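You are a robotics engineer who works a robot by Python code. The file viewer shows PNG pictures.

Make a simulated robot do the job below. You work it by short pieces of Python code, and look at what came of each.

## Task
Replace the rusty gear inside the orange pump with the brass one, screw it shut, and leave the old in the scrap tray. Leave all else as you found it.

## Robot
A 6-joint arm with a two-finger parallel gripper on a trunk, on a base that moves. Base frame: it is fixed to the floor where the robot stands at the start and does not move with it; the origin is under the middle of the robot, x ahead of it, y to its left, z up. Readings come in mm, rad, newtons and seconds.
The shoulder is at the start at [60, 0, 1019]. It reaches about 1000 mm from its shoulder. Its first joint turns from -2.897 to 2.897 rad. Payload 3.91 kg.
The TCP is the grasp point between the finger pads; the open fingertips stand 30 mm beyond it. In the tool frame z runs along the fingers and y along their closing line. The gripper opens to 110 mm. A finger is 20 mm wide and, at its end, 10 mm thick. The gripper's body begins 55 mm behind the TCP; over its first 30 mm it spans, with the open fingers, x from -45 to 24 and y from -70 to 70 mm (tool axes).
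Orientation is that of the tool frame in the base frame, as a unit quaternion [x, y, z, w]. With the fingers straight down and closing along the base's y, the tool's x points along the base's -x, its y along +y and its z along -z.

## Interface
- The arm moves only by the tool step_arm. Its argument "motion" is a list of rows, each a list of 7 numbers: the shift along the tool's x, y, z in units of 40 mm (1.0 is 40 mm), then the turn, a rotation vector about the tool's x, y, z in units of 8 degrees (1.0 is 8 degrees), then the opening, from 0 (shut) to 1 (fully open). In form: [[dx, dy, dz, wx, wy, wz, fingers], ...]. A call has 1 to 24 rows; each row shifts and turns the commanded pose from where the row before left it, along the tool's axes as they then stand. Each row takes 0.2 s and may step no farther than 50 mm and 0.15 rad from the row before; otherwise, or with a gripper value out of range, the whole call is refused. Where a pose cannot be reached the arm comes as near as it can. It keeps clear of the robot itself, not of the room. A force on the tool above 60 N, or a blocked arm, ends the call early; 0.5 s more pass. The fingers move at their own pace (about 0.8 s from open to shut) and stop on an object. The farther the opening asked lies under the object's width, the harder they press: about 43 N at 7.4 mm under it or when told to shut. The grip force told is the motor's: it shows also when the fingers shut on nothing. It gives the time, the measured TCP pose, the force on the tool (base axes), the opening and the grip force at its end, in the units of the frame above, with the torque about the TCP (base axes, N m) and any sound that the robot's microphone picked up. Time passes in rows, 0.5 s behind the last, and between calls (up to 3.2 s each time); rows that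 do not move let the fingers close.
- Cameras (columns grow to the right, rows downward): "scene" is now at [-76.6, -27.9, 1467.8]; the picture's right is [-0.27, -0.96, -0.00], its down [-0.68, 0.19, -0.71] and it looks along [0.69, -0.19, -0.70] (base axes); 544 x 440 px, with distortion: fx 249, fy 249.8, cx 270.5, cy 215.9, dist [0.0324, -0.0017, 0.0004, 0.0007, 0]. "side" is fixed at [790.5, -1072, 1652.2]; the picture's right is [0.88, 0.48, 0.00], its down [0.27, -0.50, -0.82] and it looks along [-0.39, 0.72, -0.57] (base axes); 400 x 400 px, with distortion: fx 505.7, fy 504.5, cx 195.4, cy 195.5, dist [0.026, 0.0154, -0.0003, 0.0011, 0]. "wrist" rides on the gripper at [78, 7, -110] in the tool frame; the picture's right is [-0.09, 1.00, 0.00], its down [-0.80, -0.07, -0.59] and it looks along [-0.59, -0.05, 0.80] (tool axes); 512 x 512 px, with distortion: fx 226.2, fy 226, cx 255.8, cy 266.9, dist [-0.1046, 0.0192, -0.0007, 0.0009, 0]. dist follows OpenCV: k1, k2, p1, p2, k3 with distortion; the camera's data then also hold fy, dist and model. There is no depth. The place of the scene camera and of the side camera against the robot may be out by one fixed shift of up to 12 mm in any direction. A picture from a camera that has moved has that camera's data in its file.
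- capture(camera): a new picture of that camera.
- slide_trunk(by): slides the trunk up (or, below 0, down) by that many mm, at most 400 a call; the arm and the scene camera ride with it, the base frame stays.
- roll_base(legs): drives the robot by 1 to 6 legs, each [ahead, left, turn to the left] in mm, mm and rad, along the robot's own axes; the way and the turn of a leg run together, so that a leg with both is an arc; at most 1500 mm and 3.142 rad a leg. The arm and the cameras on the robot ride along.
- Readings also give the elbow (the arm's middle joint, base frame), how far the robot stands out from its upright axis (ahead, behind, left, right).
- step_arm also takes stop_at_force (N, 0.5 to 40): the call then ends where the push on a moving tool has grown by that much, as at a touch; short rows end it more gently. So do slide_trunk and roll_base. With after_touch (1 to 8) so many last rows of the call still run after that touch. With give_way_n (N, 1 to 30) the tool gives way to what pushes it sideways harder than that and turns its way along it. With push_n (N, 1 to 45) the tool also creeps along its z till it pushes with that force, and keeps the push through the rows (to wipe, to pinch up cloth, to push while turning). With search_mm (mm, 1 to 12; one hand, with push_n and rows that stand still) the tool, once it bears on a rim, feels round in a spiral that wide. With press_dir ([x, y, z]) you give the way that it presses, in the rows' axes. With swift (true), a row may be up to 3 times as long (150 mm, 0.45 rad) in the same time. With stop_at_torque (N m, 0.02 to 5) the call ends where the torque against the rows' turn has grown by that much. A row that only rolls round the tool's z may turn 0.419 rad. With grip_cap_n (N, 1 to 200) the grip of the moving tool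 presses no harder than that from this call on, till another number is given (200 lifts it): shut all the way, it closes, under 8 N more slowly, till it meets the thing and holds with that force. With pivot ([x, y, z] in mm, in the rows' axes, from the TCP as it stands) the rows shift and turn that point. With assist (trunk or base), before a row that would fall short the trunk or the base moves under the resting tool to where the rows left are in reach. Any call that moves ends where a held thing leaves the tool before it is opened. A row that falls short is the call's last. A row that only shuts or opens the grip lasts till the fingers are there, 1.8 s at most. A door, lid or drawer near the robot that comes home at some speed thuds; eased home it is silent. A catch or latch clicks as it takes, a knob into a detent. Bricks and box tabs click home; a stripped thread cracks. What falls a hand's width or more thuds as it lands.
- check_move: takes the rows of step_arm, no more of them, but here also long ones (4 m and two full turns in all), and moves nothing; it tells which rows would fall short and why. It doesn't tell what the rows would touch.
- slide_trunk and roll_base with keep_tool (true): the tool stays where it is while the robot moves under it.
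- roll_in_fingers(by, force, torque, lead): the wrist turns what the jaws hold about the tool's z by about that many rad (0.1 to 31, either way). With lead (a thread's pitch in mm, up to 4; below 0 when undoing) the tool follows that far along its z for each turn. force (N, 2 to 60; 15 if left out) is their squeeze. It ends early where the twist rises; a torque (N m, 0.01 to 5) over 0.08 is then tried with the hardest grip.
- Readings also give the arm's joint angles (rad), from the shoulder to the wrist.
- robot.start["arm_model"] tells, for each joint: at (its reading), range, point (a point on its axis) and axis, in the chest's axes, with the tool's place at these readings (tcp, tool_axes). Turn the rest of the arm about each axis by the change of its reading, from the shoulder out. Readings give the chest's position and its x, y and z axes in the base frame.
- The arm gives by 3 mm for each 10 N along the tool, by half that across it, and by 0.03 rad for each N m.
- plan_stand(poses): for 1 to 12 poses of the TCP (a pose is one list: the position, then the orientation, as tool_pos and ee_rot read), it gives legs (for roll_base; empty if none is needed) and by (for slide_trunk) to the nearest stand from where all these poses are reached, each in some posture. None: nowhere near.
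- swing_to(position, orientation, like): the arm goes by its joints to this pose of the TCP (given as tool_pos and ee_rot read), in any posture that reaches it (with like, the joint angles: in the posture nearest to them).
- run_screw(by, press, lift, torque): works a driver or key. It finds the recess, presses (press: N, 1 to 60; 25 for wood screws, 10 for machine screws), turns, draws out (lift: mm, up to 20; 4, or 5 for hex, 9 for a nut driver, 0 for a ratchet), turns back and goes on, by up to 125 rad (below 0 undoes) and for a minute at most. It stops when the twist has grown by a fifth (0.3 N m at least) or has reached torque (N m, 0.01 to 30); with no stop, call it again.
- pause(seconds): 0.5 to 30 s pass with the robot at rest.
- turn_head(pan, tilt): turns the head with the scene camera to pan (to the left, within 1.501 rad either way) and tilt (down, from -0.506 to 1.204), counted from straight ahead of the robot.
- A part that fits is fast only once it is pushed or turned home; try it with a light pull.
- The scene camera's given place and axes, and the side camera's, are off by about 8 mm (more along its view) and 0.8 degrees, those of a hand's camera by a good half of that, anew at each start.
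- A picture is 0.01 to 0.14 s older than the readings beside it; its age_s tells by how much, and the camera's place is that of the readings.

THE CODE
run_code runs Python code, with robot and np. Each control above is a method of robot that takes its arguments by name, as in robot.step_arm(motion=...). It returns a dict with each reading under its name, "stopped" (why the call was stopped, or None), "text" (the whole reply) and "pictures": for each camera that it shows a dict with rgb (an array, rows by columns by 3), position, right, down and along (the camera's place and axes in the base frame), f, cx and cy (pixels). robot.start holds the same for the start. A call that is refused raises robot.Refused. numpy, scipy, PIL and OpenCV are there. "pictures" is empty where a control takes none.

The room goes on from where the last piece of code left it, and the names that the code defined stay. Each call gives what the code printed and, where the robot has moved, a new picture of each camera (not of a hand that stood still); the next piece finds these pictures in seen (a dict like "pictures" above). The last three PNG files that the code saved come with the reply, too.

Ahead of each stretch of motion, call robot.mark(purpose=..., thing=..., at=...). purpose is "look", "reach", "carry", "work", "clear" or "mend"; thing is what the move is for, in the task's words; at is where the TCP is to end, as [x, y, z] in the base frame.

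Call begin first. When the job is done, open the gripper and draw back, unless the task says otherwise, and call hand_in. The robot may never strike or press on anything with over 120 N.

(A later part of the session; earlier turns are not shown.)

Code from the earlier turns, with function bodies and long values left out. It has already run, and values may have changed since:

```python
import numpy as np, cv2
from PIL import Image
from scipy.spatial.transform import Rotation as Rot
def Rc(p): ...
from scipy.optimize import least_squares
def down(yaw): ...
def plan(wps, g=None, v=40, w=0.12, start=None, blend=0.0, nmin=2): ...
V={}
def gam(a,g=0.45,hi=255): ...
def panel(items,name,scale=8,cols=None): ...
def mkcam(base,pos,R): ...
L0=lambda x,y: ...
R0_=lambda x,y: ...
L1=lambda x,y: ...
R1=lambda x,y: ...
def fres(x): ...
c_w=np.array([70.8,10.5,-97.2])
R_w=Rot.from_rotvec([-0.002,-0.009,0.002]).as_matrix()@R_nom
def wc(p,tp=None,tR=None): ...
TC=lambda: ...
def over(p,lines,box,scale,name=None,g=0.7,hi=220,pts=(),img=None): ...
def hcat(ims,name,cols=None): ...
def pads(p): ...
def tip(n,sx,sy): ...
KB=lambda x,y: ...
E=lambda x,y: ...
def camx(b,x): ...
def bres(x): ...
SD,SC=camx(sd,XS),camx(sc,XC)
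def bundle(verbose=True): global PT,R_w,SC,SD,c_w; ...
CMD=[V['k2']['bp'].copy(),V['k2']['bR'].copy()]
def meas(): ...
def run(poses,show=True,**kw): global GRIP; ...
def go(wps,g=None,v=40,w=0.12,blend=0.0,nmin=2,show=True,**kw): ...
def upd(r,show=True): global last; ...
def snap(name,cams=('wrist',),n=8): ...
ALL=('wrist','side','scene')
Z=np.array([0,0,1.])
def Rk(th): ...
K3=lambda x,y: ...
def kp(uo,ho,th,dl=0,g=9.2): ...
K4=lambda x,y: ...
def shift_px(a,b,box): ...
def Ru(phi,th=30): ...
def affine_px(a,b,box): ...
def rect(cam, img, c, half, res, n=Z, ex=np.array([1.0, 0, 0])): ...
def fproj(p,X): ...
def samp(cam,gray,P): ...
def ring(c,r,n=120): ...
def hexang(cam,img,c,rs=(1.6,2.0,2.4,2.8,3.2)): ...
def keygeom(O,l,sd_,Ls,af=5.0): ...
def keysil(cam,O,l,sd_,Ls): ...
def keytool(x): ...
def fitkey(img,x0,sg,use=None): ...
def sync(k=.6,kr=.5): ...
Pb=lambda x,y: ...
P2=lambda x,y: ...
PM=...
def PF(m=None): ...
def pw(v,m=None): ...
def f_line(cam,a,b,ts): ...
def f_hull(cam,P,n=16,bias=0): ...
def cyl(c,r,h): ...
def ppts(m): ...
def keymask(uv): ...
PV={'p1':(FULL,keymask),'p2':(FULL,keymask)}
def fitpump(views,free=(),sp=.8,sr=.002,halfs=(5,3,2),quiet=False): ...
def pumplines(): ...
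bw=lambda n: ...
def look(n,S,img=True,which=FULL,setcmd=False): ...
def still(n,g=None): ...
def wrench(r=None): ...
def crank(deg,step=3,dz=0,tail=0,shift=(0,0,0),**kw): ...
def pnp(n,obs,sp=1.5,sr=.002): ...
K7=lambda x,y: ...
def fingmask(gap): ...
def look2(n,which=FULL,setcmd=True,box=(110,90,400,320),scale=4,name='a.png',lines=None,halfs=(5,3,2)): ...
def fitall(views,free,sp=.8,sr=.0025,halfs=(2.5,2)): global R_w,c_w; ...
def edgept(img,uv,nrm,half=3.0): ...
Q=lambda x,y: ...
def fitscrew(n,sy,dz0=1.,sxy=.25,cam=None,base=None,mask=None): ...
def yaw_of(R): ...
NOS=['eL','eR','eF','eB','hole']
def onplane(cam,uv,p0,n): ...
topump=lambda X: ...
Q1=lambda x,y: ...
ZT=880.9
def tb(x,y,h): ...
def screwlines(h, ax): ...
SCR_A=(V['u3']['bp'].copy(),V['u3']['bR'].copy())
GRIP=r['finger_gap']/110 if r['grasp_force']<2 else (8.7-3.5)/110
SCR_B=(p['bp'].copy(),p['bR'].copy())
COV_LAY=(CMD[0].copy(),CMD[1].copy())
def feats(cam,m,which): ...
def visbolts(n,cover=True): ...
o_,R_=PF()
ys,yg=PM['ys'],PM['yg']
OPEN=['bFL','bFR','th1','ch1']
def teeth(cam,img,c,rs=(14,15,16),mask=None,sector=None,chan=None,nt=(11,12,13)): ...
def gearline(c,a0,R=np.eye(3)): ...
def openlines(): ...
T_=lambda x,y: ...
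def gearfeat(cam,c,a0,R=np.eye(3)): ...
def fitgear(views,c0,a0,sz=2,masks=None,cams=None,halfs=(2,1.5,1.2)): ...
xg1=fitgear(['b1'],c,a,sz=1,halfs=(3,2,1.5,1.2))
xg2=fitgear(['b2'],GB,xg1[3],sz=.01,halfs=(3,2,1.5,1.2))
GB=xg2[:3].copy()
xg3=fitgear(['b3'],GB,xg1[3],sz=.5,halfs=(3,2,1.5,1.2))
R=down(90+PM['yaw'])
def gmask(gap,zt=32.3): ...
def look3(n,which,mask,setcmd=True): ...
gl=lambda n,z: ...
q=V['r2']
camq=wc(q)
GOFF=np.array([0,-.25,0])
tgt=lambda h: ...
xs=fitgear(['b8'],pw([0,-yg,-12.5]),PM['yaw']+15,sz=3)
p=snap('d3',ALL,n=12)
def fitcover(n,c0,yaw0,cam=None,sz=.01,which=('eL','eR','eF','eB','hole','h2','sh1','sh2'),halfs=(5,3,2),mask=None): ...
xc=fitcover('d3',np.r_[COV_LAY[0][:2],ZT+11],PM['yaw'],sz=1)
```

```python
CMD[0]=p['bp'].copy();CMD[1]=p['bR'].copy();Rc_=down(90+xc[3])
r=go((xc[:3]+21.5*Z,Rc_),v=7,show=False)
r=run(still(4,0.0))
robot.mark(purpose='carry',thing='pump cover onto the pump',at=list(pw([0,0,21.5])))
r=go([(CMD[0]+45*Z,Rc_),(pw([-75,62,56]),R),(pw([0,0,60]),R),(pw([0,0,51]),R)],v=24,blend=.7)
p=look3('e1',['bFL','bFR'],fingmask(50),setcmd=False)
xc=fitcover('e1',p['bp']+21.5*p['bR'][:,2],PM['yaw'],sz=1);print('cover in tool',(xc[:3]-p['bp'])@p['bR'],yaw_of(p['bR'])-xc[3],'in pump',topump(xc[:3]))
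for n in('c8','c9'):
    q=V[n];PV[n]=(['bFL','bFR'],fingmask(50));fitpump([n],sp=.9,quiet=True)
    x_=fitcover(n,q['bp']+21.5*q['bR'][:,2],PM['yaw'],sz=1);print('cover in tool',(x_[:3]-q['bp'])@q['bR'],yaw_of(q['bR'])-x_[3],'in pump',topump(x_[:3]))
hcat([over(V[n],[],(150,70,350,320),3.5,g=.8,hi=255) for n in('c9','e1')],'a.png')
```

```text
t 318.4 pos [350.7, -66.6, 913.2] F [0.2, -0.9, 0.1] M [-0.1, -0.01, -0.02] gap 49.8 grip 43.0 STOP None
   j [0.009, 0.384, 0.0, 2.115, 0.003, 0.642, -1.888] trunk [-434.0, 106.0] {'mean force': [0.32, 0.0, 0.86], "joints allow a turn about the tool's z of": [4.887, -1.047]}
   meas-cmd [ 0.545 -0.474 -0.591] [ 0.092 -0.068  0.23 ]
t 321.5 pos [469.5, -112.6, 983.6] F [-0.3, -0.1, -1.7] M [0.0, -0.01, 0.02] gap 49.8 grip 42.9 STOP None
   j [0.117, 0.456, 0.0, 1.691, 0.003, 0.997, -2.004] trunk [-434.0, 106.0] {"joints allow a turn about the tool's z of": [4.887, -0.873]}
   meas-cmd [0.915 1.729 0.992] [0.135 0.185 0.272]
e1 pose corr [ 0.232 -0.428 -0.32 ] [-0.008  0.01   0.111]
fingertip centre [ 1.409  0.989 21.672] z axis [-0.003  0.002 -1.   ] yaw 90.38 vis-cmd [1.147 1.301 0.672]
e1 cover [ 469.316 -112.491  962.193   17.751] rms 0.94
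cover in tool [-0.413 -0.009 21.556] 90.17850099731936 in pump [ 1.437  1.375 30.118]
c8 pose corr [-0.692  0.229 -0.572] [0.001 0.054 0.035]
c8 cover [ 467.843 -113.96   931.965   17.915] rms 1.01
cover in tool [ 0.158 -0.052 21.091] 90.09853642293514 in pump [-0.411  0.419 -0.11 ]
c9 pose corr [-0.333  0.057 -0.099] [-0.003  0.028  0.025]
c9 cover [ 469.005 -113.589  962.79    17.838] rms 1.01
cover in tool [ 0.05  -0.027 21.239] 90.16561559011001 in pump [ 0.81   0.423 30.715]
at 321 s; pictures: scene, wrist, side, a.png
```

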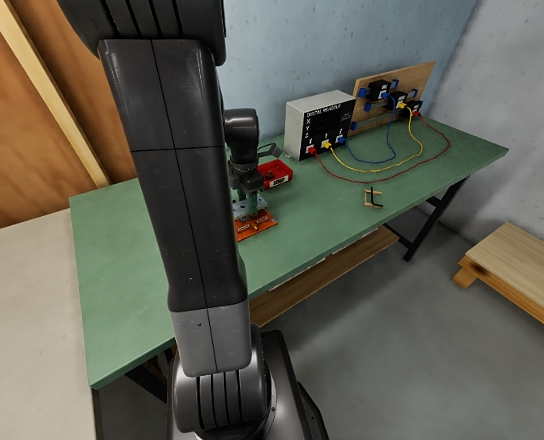

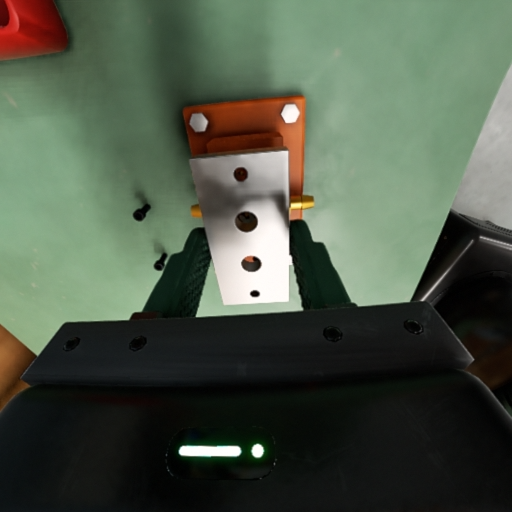

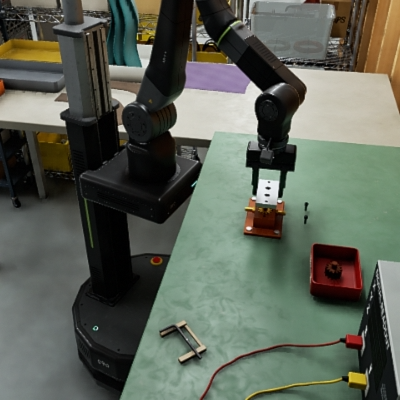

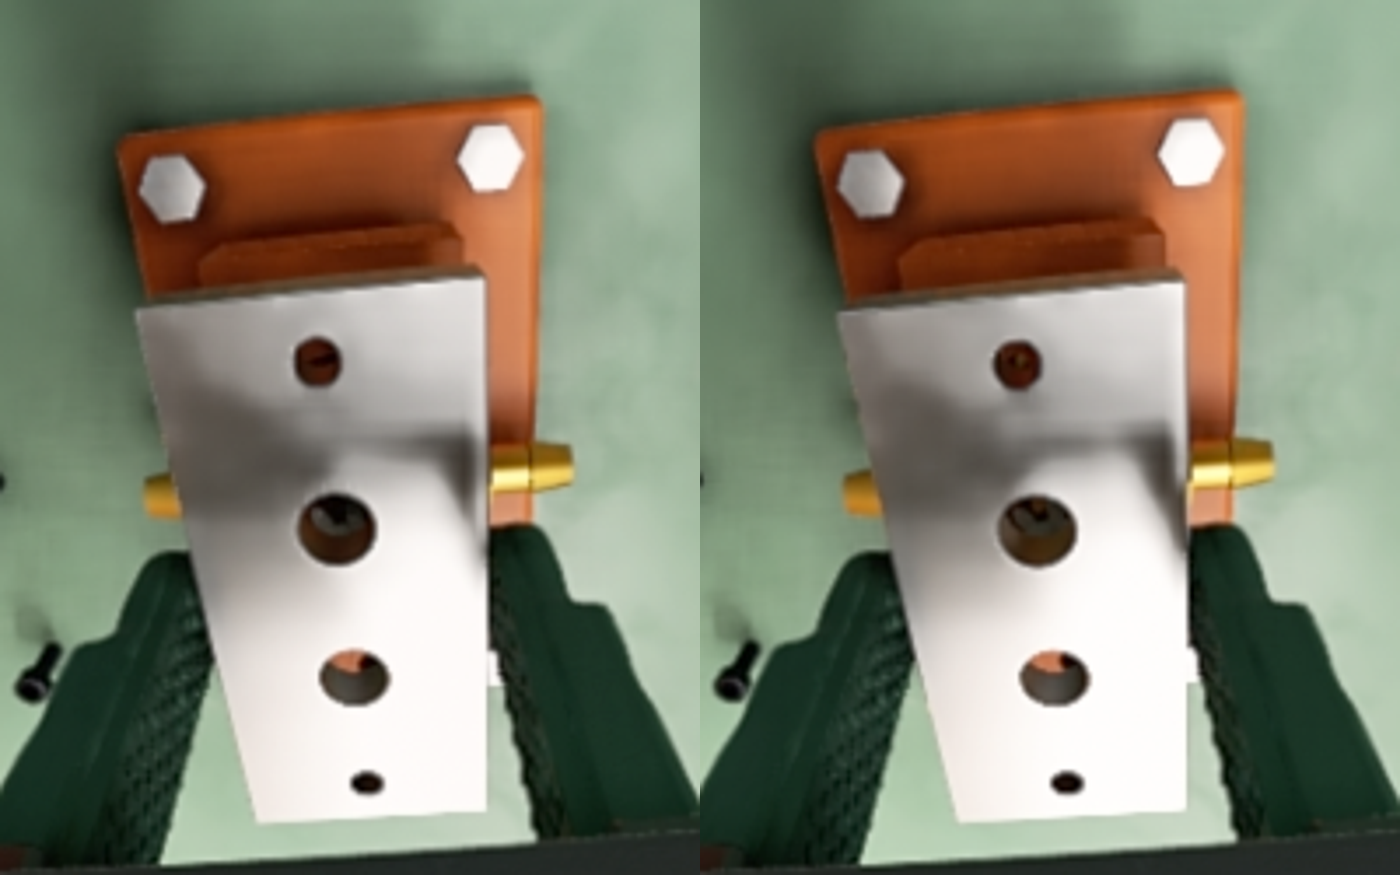

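```python
COFF=np.array([-.41,0,21.55])
def cov_in_pump(p): return topump(p['bp']+p['bR']@COFF)
CMD[:]=[p['bp'].copy(),p['bR'].copy()];R=down(90.18+PM['yaw'])
ct=lambda x,y,h:pw([x,y,h])-R@COFF
r=go((ct(.2,.3,26.5),R),v=2,show=False)
p=look3('e2',['bFL','bFR'],fingmask(50));e=cov_in_pump(p);print(e)
r=go([(ct(.3*e[0],.3*e[1]+.1,25.5),R),(ct(.3*e[0],.3*e[1]+.1,3),R)],v=2.3,stop_at_force=6)
p=look3('e3',['bFL','bFR'],fingmask(50));e=cov_in_pump(p);print(e)
hcat([over(V[n],[],(150,70,350,320),3.5,g=.8,hi=255) for n in('c8','e3')],'a.png')
```

```text
e2 pose corr [-1.092  0.1    0.191] [-0.006  0.04   0.03 ]
fingertip centre [-0.521  0.095 18.083] z axis [ 0.005 -0.006 -1.   ] yaw 90.46 vis-cmd [-0.889  0.171  0.032]
[-0.545  0.569 26.529]
t 325.5 pos [468.9, -115.8, 954.4] F [0.0, -1.0, -2.3] M [-0.01, 0.01, 0.01] gap 49.8 grip 43.5 STOP None
   j [0.122, 0.504, 0.0, 1.723, 0.003, 0.918, -2.0] trunk [-434.0, 106.0] {"joints allow a turn about the tool's z of": [4.887, -0.873]}
   meas-cmd [ 0.246 -1.002 -1.758] [ 0.135  0.185 -0.161]
e3 pose corr [-0.611  0.89   0.633] [-0.009  0.044 -0.064]
fingertip centre [-0.638 -0.037 -6.575] z axis [-0.004  0.002 -1.   ] yaw 89.96 vis-cmd [-0.365 -0.112 -1.125]
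[-0.611  0.345  1.877]
at 326 s; pictures: scene, wrist, side, a.png
```

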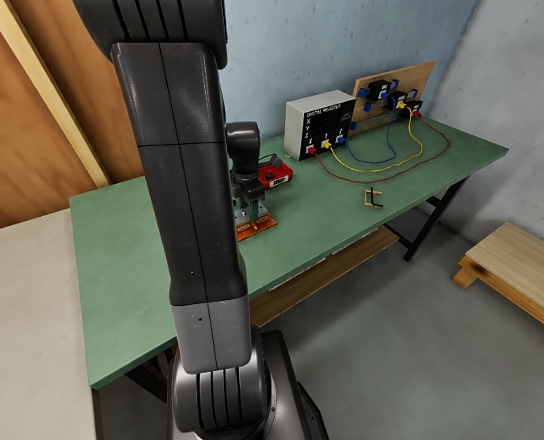

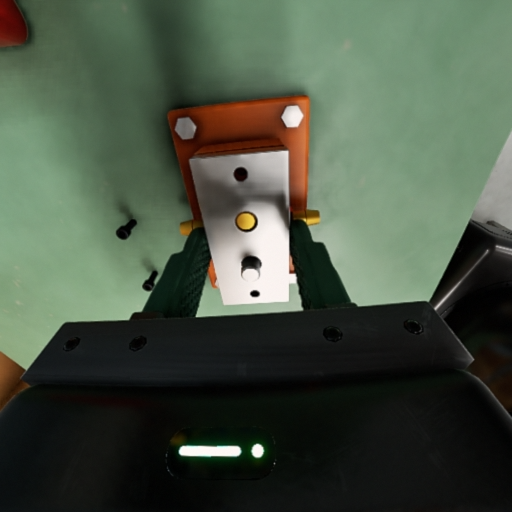

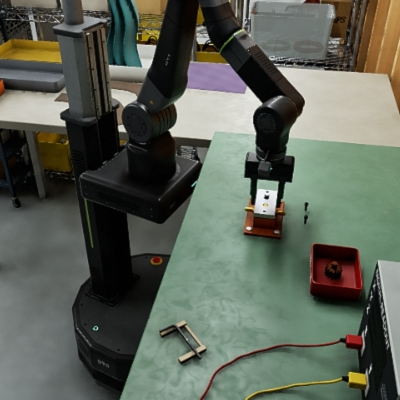

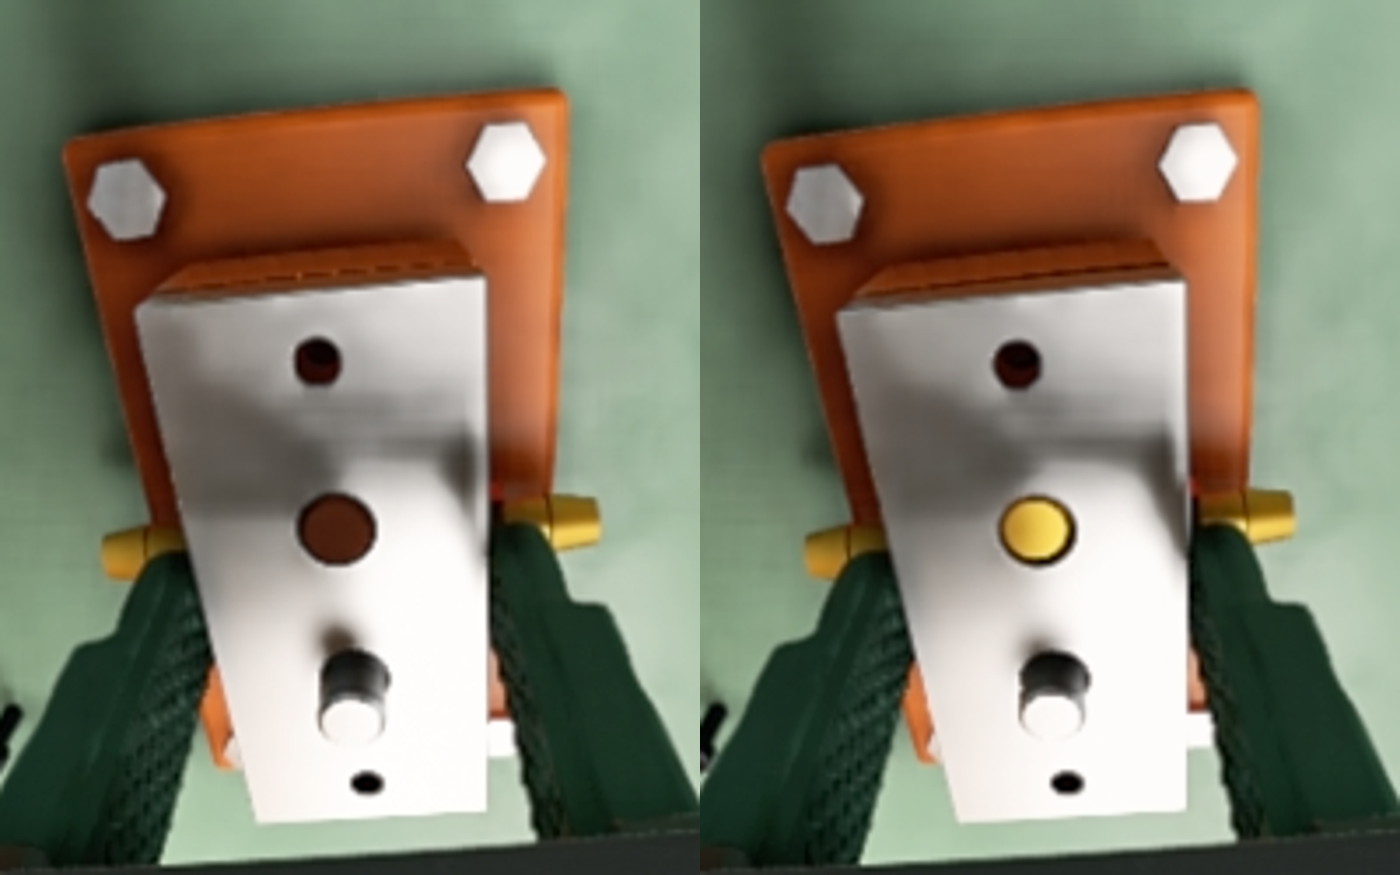

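```python
r=run([(ct(-.1,.1,1.3),R,0.),(ct(0,.1,.3),R,0.),(ct(0,.1,-1.0),R,0.)])
p=look3('e4',['bFL','bFR'],fingmask(50));e=cov_in_pump(p);print(e)
xc=fitcover('e4',pw([0,0,0]),PM['yaw'],sz=1);print(topump(xc[:3]),xc[3]-PM['yaw'])
hcat([over(V[n],[],(200,140,300,310),6,g=.6,hi=255) for n in('c8','e4')],'a.png')
```

```text
t 326.4 pos [468.8, -116.0, 953.2] F [0.6, -0.2, 0.5] M [0.08, 0.07, 0.0] gap 49.8 grip 42.9 STOP None
   j [0.122, 0.506, 0.0, 1.726, 0.003, 0.906, -2.0] trunk [-434.0, 106.0] {"joints allow a turn about the tool's z of": [4.887, -0.873]}
   meas-cmd [ 0.419 -0.13   1.232] [ 0.278 -0.203 -0.321]
e4 pose corr [-0.317 -0.288 -0.227] [-0.013  0.045  0.059]
fingertip centre [ 0.093 -0.632 -8.445] z axis [ 0.003  0.005 -1.   ] yaw 89.92 vis-cmd [ 0.102 -0.418  1.005]
[ 0.06  -0.252  0.007]
e4 cover [ 468.548 -114.546  932.319   17.32 ] rms 1.06
[ 0.085 -0.352  0.244] -0.2264268485872698
at 326 s; pictures: scene, wrist, side, a.png
```

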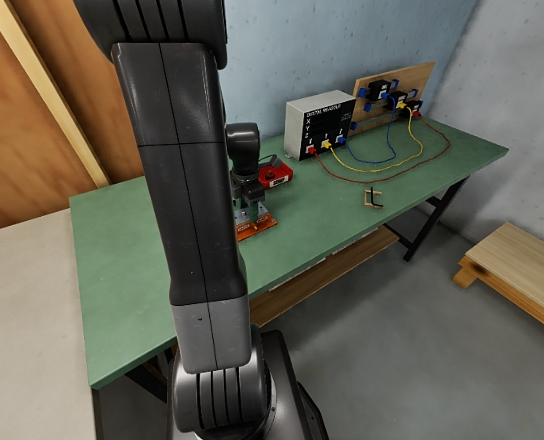

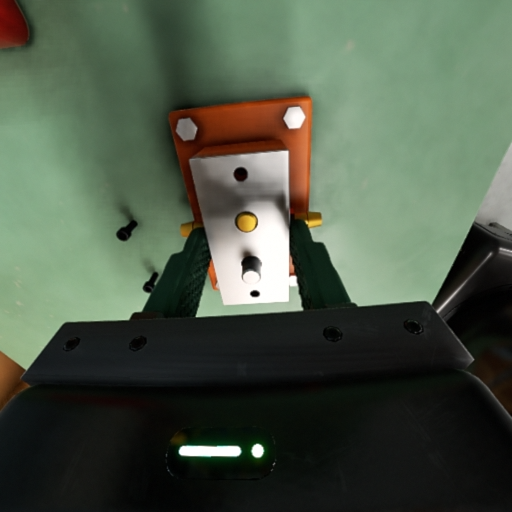

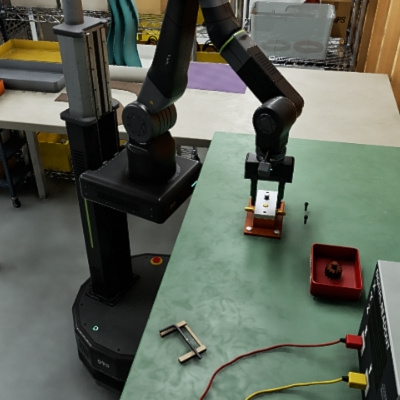

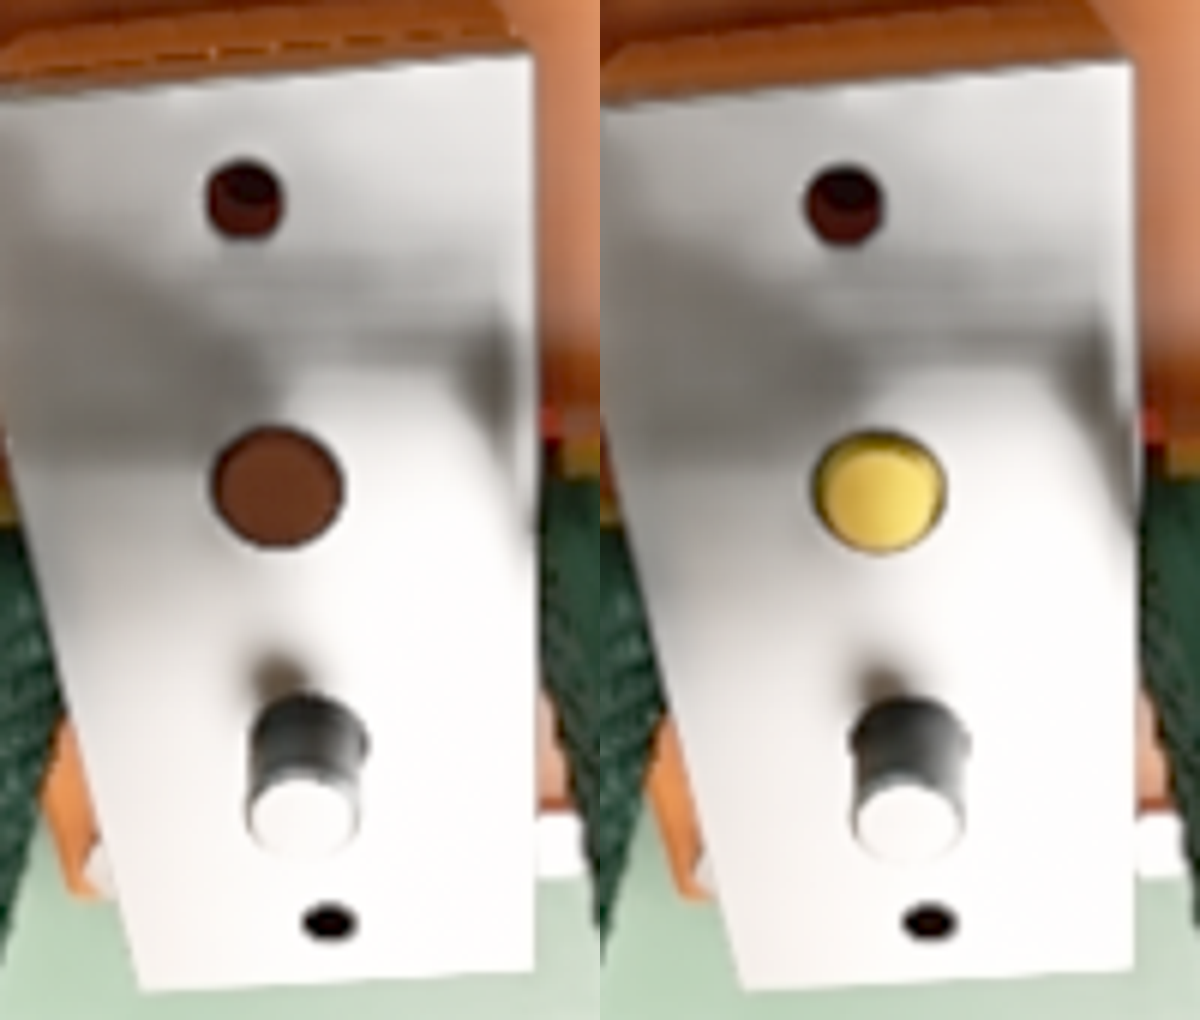

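```python
robot.mark(purpose='clear',thing='pump cover',at=list(pw([0,0,52])))
r=run(still(2,60/110),show=False)
R=down(115);SB=SCR_B[0]+SCR_B[1]@[0,-.5,29];SB[2]=ZT+16;SA=SCR_A[0]+SCR_A[1]@[0,-.1,29];SA[2]=ZT+16
robot.mark(purpose='reach',thing='far screw',at=list(SB+29.3*Z))
ps=[(CMD[0]+h*Z,CMD[1],GRIP) for h in(6,20,32)]
ps+=plan([(pw([85,47,50]),R),(SB+58*Z,R),(SB+42*Z,R)],g=16/110,v=24,blend=.7,start=ps[-1][:2])
r=run(ps)
SIDEF=['eR','eF','eB','eL','bBR','bFR']
p=look3('w1',SIDEF,fingmask(16))
def screwsil(cam,h,ax=-Z):
    ax=np.array(ax,float)/np.linalg.norm(ax);a=np.cross(ax,[0,1,0.01]);a/=np.linalg.norm(a);b=np.cross(ax,a);t=np.linspace(0,2*np.pi,73);circ=lambda d,r_:h+d*ax+r_*(np.outer(np.cos(t),a)+np.outer(np.sin(t),b))
    u1,N1=f_hull(cam,np.r_[circ(-6.4,4.4),circ(-5.9,4.9),circ(0,4.9)],24,-.3);u2,N2=f_hull(cam,circ(15.3,2.85),24,-.3)
    d=fproj(cam,h+16*ax)-fproj(cam,h);d/=np.linalg.norm(d);k1=N1@d<.6;k2=N2@d>-.1
    return np.r_[u1[k1],u2[k2]],np.r_[N1[k1],N2[k2]]
def fitstand(n,h0,cam=None,ax=-Z,sz=.01,mask=None):
    cam=cam or bw(n);x=np.array(h0,float);mask=mask or fingmask(V[n]['gap'])
    for half in(3,2,1.5):
        uv,N=screwsil(cam,x,ax);e=[edgept(V[n]['rgb'],u,m_,half) for u,m_ in zip(uv,N)];E_=np.array([a for a,_ in e]);wt=np.array([min(1,g/15)*(g>4) for _,g in e])*mask(uv);xb=x.copy()
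        o=least_squares(lambda x:np.r_[((E_-uv-(fproj(cam,x)-fproj(cam,xb)))*N).sum(1)*wt/.3,(x[2]-h0[2])/sz],x,loss='soft_l1');x=o.x
    print(n,'screw',x,'d',x-h0,'rms',np.sqrt(np.mean(o.fun**2)).round(2));return x
SB=fitstand('w1',SB);print('in tool',(SB-p['bp'])@p['bR'])
over(bw('w1'),screwlines(SB,-Z),(215,185,285,255),12,'a.png',g=.7,hi=180)
```

```text
t 329.8 pos [548.4, -31.1, 937.3] F [-0.2, -0.5, -0.1] M [0.0, 0.0, -0.01] gap 16.0 grip 0.0 STOP None
   j [-0.073, 0.648, 0.0, 1.543, -0.003, 0.956, -1.932] trunk [-434.0, 106.0] {"joints allow a turn about the tool's z of": [4.887, -1.047]}
   meas-cmd [ 0.706  0.951 -1.319] [-0.167  0.378  0.066]
w1 pose corr [-0.897  0.542  1.213] [-0.051  0.025  0.028]
fingertip centre [100.326  56.851 -23.281] z axis [-0.007 -0.004 -1.   ] yaw 97.55 vis-cmd [-0.19   1.493 -0.106]
w1 screw [546.633 -31.356 896.9  ] d [-0.647 -0.194  0.   ] rms 0.66
in tool [ 1.315  0.794 41.902]
at 330 s; pictures: scene, wrist, side, a.png
```

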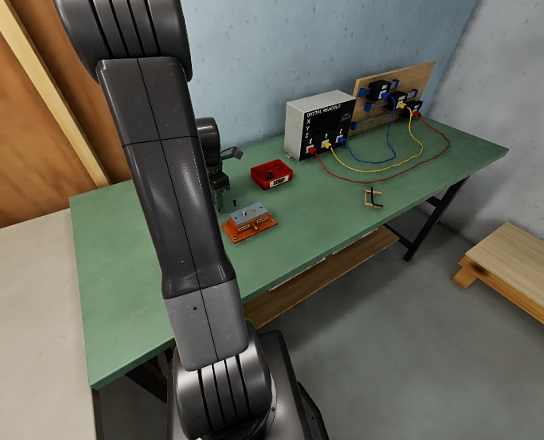

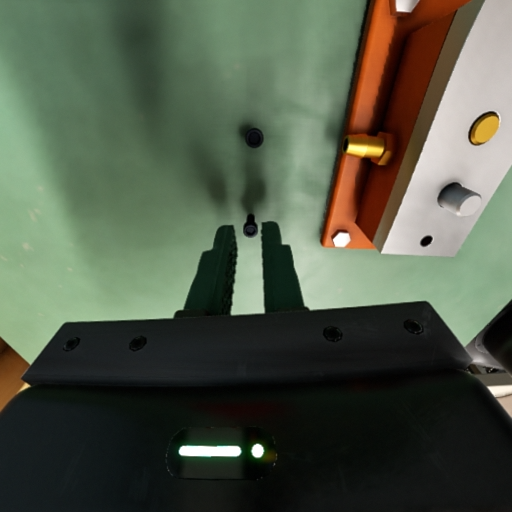

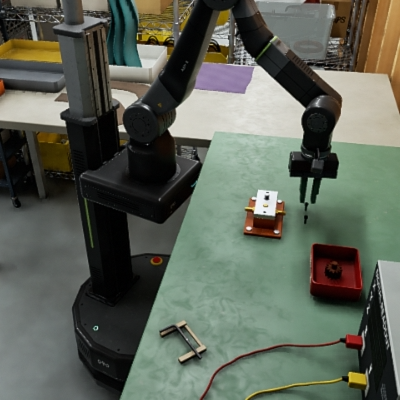

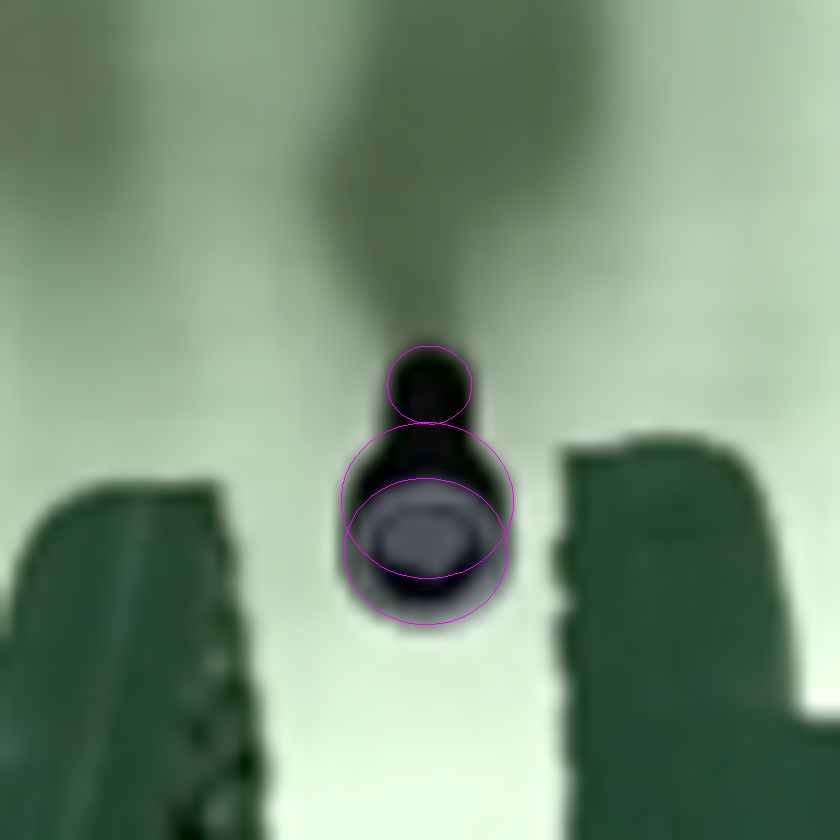

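```python
def pickscrew(S,tag):
    global GRIP
    e=(CMD[0]-S)*[1,1,0]*.25
    go([(S+e+39*Z,R),(S+e+30.8*Z,R)],v=4,show=False)
    p=look3(tag+'2',SIDEF,fingmask(16));S=fitstand(tag+'2',S);t=(S-p['bp'])@p['bR'];print('in tool',t)
    if abs(t[0])>.7 or abs(t[1]+.2)>.5:
        run([(CMD[0]+CMD[1]@[.8*t[0],.8*(t[1]+.2),0],CMD[1],GRIP)],show=False)
        p=look3(tag+'2',SIDEF,fingmask(16));S=fitstand(tag+'2',S);t=(S-p['bp'])@p['bR'];print('in tool',t)
    run(still(4,5.2/110))
    p=snap(tag+'3',n=12)
    hcat([over(mkcam(V[n],c_w,R_w),screwlines(t,[0,0,1]),(215,195,285,265),9,g=.7,hi=160) for n in(tag+'2',tag+'3')],'a.png');return t
tB=pickscrew(SB,'w')
```

```text
w2 pose corr [-1.695  0.241  0.683] [-0.036 -0.013  0.072]
fingertip centre [ 99.187  54.888 -34.347] z axis [ 0.003  0.004 -1.   ] yaw 97.59 vis-cmd [-0.466 -1.197  0.028]
w2 screw [546.59  -31.185 896.9  ] d [-0.043  0.171  0.   ] rms 0.71
in tool [-0.647 -0.527 30.833]
t 332.5 pos [544.8, -32.9, 927.1] F [-0.1, -0.4, 2.1] M [-0.03, -0.01, -0.02] gap 8.5 grip 29.3 STOP None
   j [-0.07, 0.658, 0.0, 1.562, 0.0, 0.909, -1.937] trunk [-434.0, 106.0] {'mean force': [-0.11, -0.35, 0.8], "joints allow a turn about the tool's z of": [4.887, -1.047]}
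   meas-cmd [-0.242  0.58  -0.077] [-0.306 -0.312 -0.074]
at 333 s; pictures: scene, wrist, side, a.png
```

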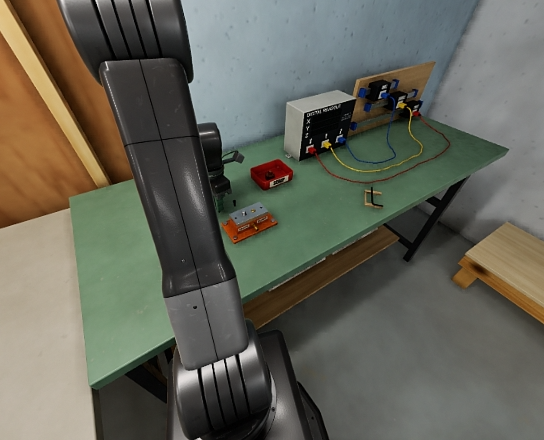

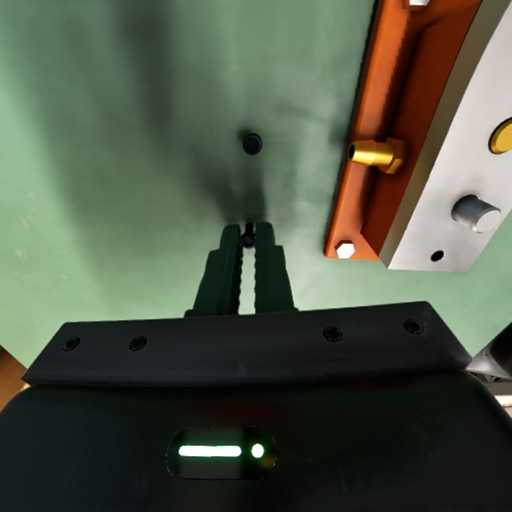

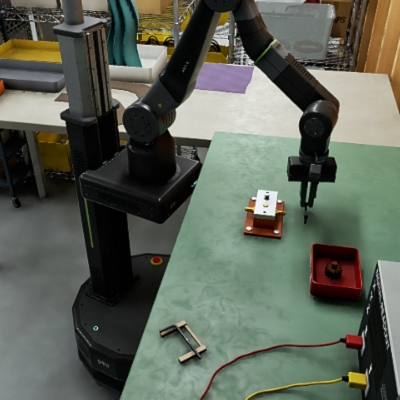

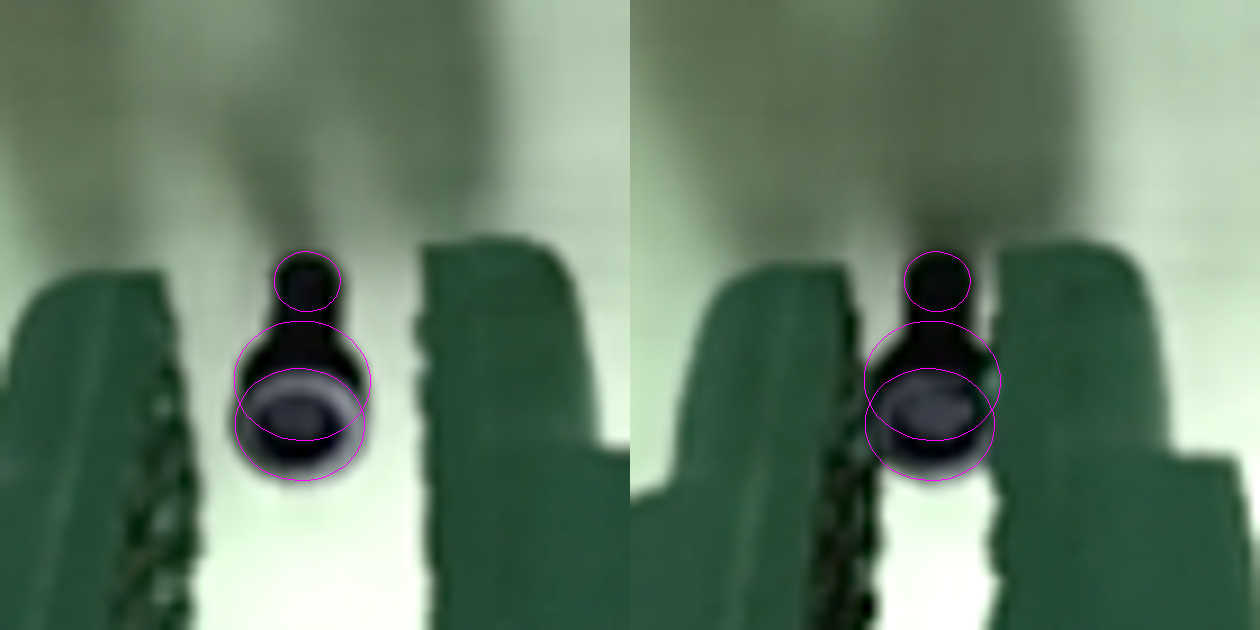

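```python
def covfeat(n): 
    return NOS+visbolts(n)
def look4(n,setcmd=True):
    p=snap(n,('wrist',),n=12);PV[n]=(covfeat(n),fingmask(p['gap']));fitpump([n],sp=.9,quiet=True)
    print('fingertip centre',topump(p['bp']+30*p['bR'][:,2]),'z axis',p['bR'][:,2],'yaw',round(yaw_of(p['bR']),2),'vis-cmd',p['bp']-CMD[0])
    if setcmd: CMD[:]=[p['bp'].copy(),p['bR'].copy()]
    return p
ST=np.array([tB[0],-.25,tB[2]+16]);R=down(128)
robot.mark(purpose='carry',thing='far screw into its hole',at=list(pw([0,ys,36])))
st=lambda x,y,h:pw([x,y,h])-R@ST
r=go([(CMD[0]+35*Z,CMD[1]),(pw([75,52,60]),down(120)),(st(0,ys,14),R),(st(0,ys,4),R)],v=22,blend=.7,show=False)
p=look4('w4');e=topump(p['bp']+p['bR']@ST)-[0,ys,0];print('tip',e)
r=go((st(.3*e[0],ys+.3*e[1],1.2),R),v=2,show=False)
p=look4('w5');e=topump(p['bp']+p['bR']@ST)-[0,ys,0];print('tip',e)
r=go([(st(.3*e[0],ys+.3*e[1],.5),R),(st(.3*e[0],ys+.3*e[1],-14),R)],v=1.8,stop_at_force=3)
p=look4('w6');e=topump(p['bp']+p['bR']@ST)-[0,ys,0];print('tip',e)
hcat([over(mkcam(V[n],c_w,R_w),[],(215,195,285,265),7,g=.7,hi=200) for n in('w4','w5','w6')],'a.png')
```

```text
w4 pose corr [-0.086  0.638  0.954] [0.031 0.019 0.23 ]
fingertip centre [ 1.225 40.831 20.919] z axis [ 0.002 -0.009 -1.   ] yaw 128.02 vis-cmd [1.197 0.435 0.085]
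tip [ 1.211 -0.383  4.08 ]
w5 pose corr [-0.016 -0.275  0.594] [0.039 0.04  0.228]
fingertip centre [-0.736 41.327 18.727] z axis [ 0.004  0.001 -1.   ] yaw 128.02 vis-cmd [-1.27   0.017  0.694]
tip [-0.664  0.264  1.894]
t 338.2 pos [457.0, -75.6, 965.0] F [-2.0, -0.5, 1.6] M [0.02, 0.05, 0.04] gap 8.5 grip 29.2 STOP stopped in row 10: the force on the tool changed by as much as was asked; the commanded pose now lies on the row's line, as far along as the tool got
   j [0.026, 0.449, 0.0, 1.77, 0.002, 0.93, -2.257] trunk [-434.0, 106.0] {"joints allow a turn about the tool's z of": [5.236, -0.698], 'stopped in row 10': "the force on the tool changed by as much as was asked; the commanded pose now lies on the row's line, as far along as the tool got"}
   meas [456.408 -75.406 966.234]
w6 pose corr [-0.599  0.652  0.629] [-0.007  0.04   0.225]
fingertip centre [-0.173 41.514  4.788] z axis [-0.004  0.002 -1.   ] yaw 128.02 vis-cmd [-0.599  0.652  0.629]
tip [ -0.226   0.506 -12.043]
at 338 s; pictures: scene, wrist, side, a.png
```

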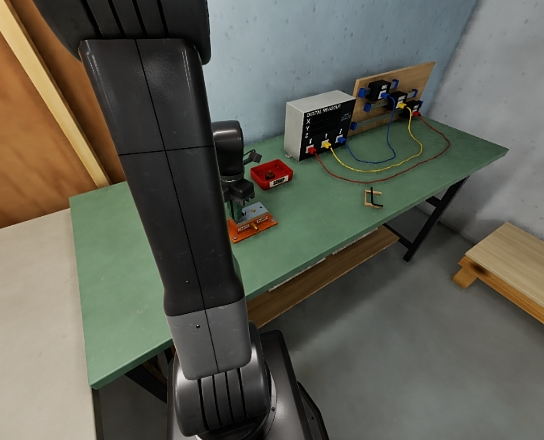

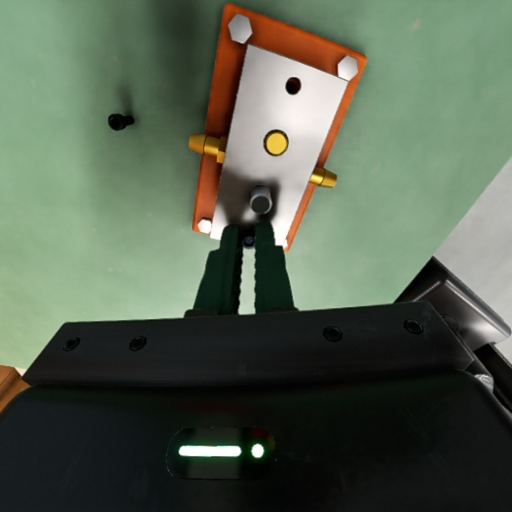

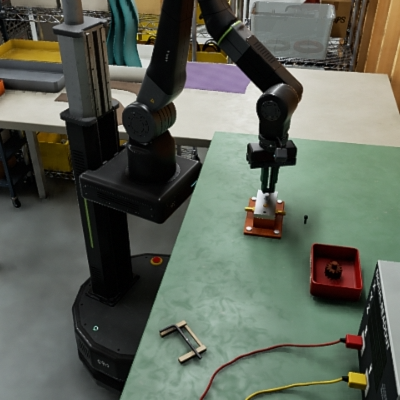

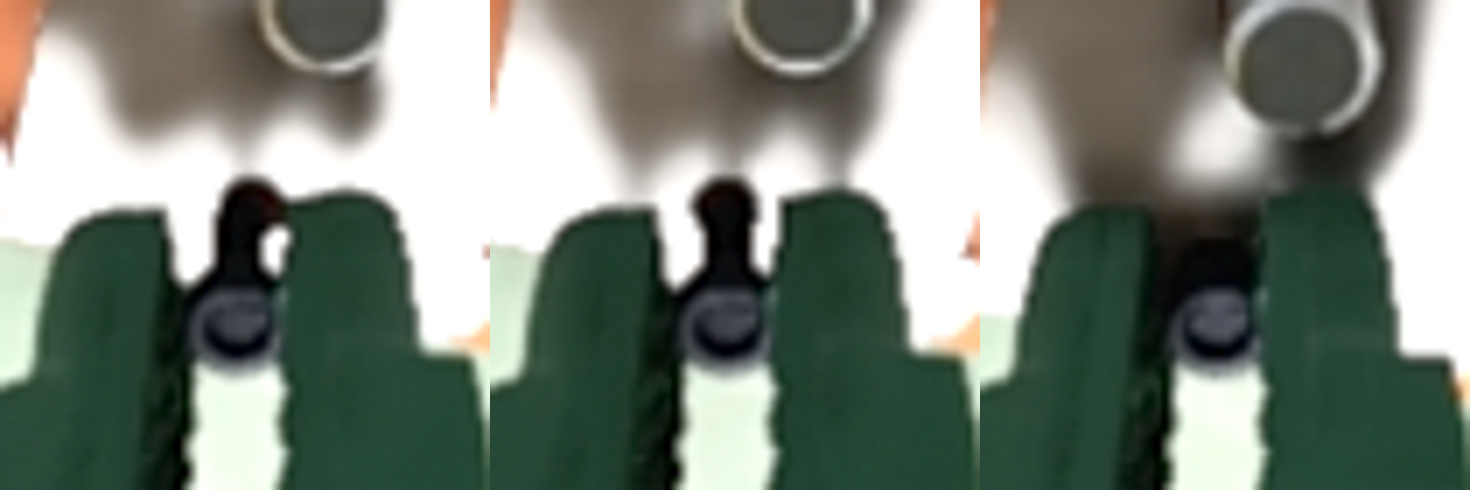

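```python
robot.mark(purpose='work',thing='screw in the far screw',at=list(pw([0,ys,31])))
r=upd(robot.roll_in_fingers(by=19,force=15,lead=1))
CMD[:]=meas();GRIP=r['finger_gap']/110
p=look4('w7');x_=fitscrew('w7',1,2)
over(bw('w7'),pumplines(),(110,90,400,320),4,'a.png',g=.8,hi=255)
```

```text
t 376.8 pos [456.0, -74.5, 965.0] F [-0.1, 0.1, 0.0] M [0.0, 0.03, 0.01] gap 15.7 grip 0.0 STOP None
   j [0.026, 0.449, 0.0, 1.778, 0.005, 0.911, 1.044] trunk [-434.0, 106.0] {'mean force': [0.46, -0.01, -0.86], 'fingers rolled': 19.007, 'strokes': 7}
w7 pose corr [ 0.286  0.486 -1.417] [-0.513 -0.085  0.025]
fingertip centre [ 0.024 41.971  1.216] z axis [ 0.004 -0.006 -1.   ] yaw -61.57 vis-cmd [ 0.286  0.486 -1.417]
w7 screw 1 shift [-0.002  0.519  1.997] rms 0.66 n 24
at 377 s; pictures: scene, wrist, side, a.png
```

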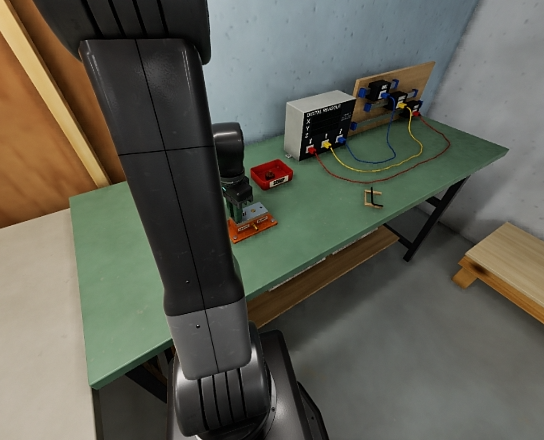

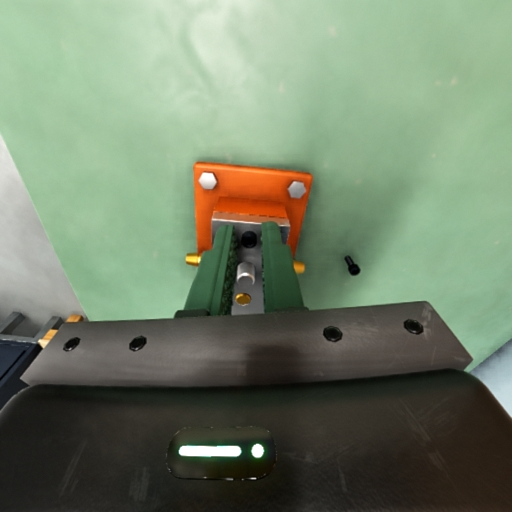

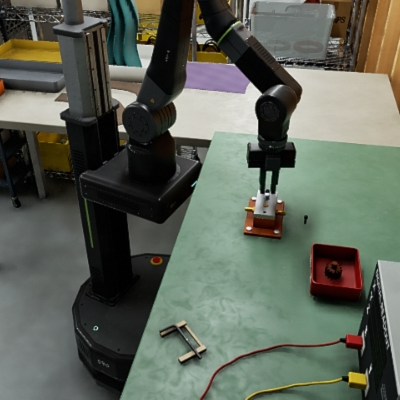

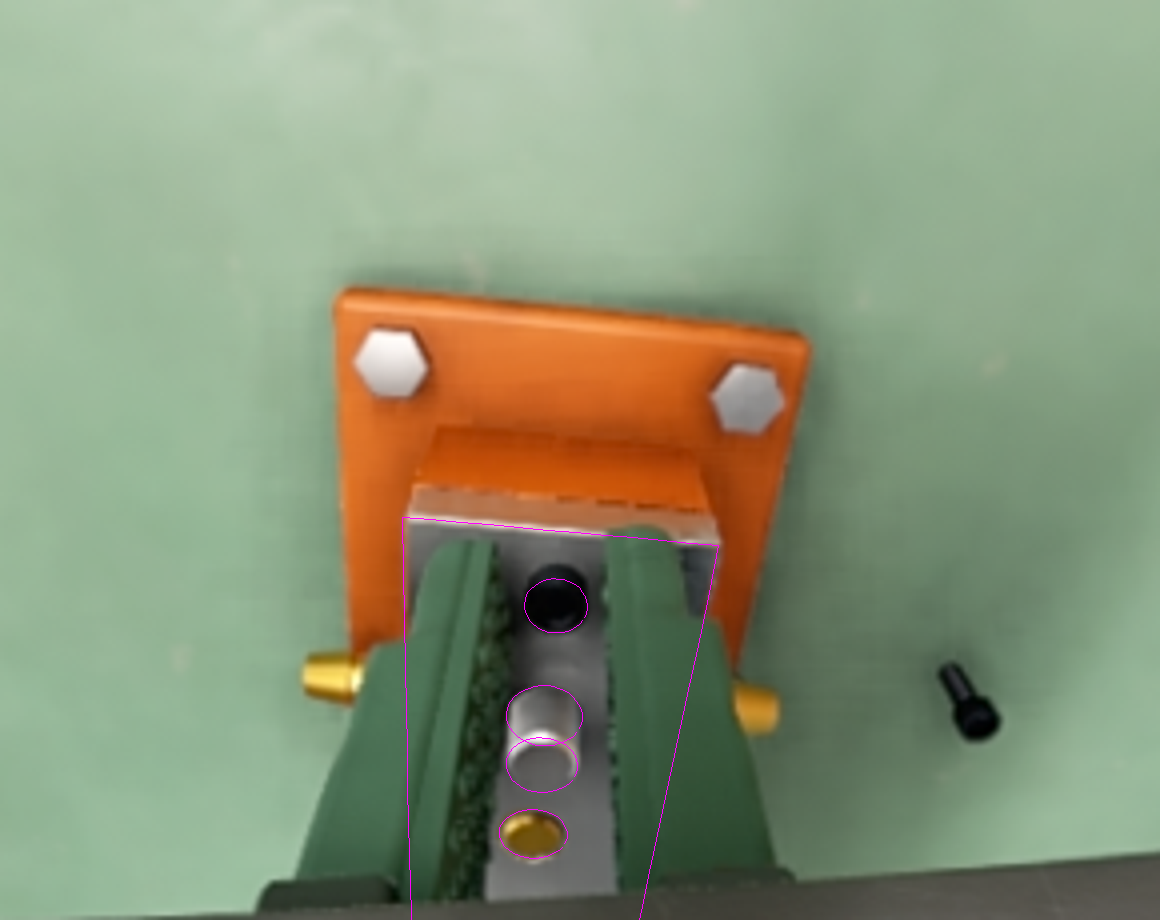

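```python
r=run([(pw([0,ys+.1,33.2]),down(yaw_of(CMD[1])),GRIP)],show=False)
r=upd(robot.roll_in_fingers(by=19,force=15,lead=1))
CMD[:]=meas();GRIP=r['finger_gap']/110
p=look4('w8');x_=fitscrew('w8',1,0)
over(bw('w8'),pumplines(),(110,90,400,320),4,'a.png',g=.8,hi=255)
```

```text
t 423.2 pos [455.6, -74.8, 964.3] F [0.8, 0.7, 0.1] M [0.03, -0.02, 0.0] gap 15.7 grip 0.1 STOP it turns too hard, or the strokes slip, at about 0.32 N m
   j [0.026, 0.452, 0.0, 1.768, 0.005, 0.937, 0.335] trunk [-434.0, 106.0] {'mean force': [0.26, 0.04, -0.69], 'fingers rolled': 12.915, 'strokes': 9}
w8 pose corr [ 0.81  -0.173  0.051] [-0.003 -0.098  0.079]
fingertip centre [-0.311 42.044  3.269] z axis [-0.015  0.007 -1.   ] yaw -20.79 vis-cmd [ 0.81  -0.173  0.051]
w8 screw 1 shift [-0.228 -0.001  0.57 ] rms 0.61 n 24
at 423 s; pictures: scene, wrist, side, a.png
```

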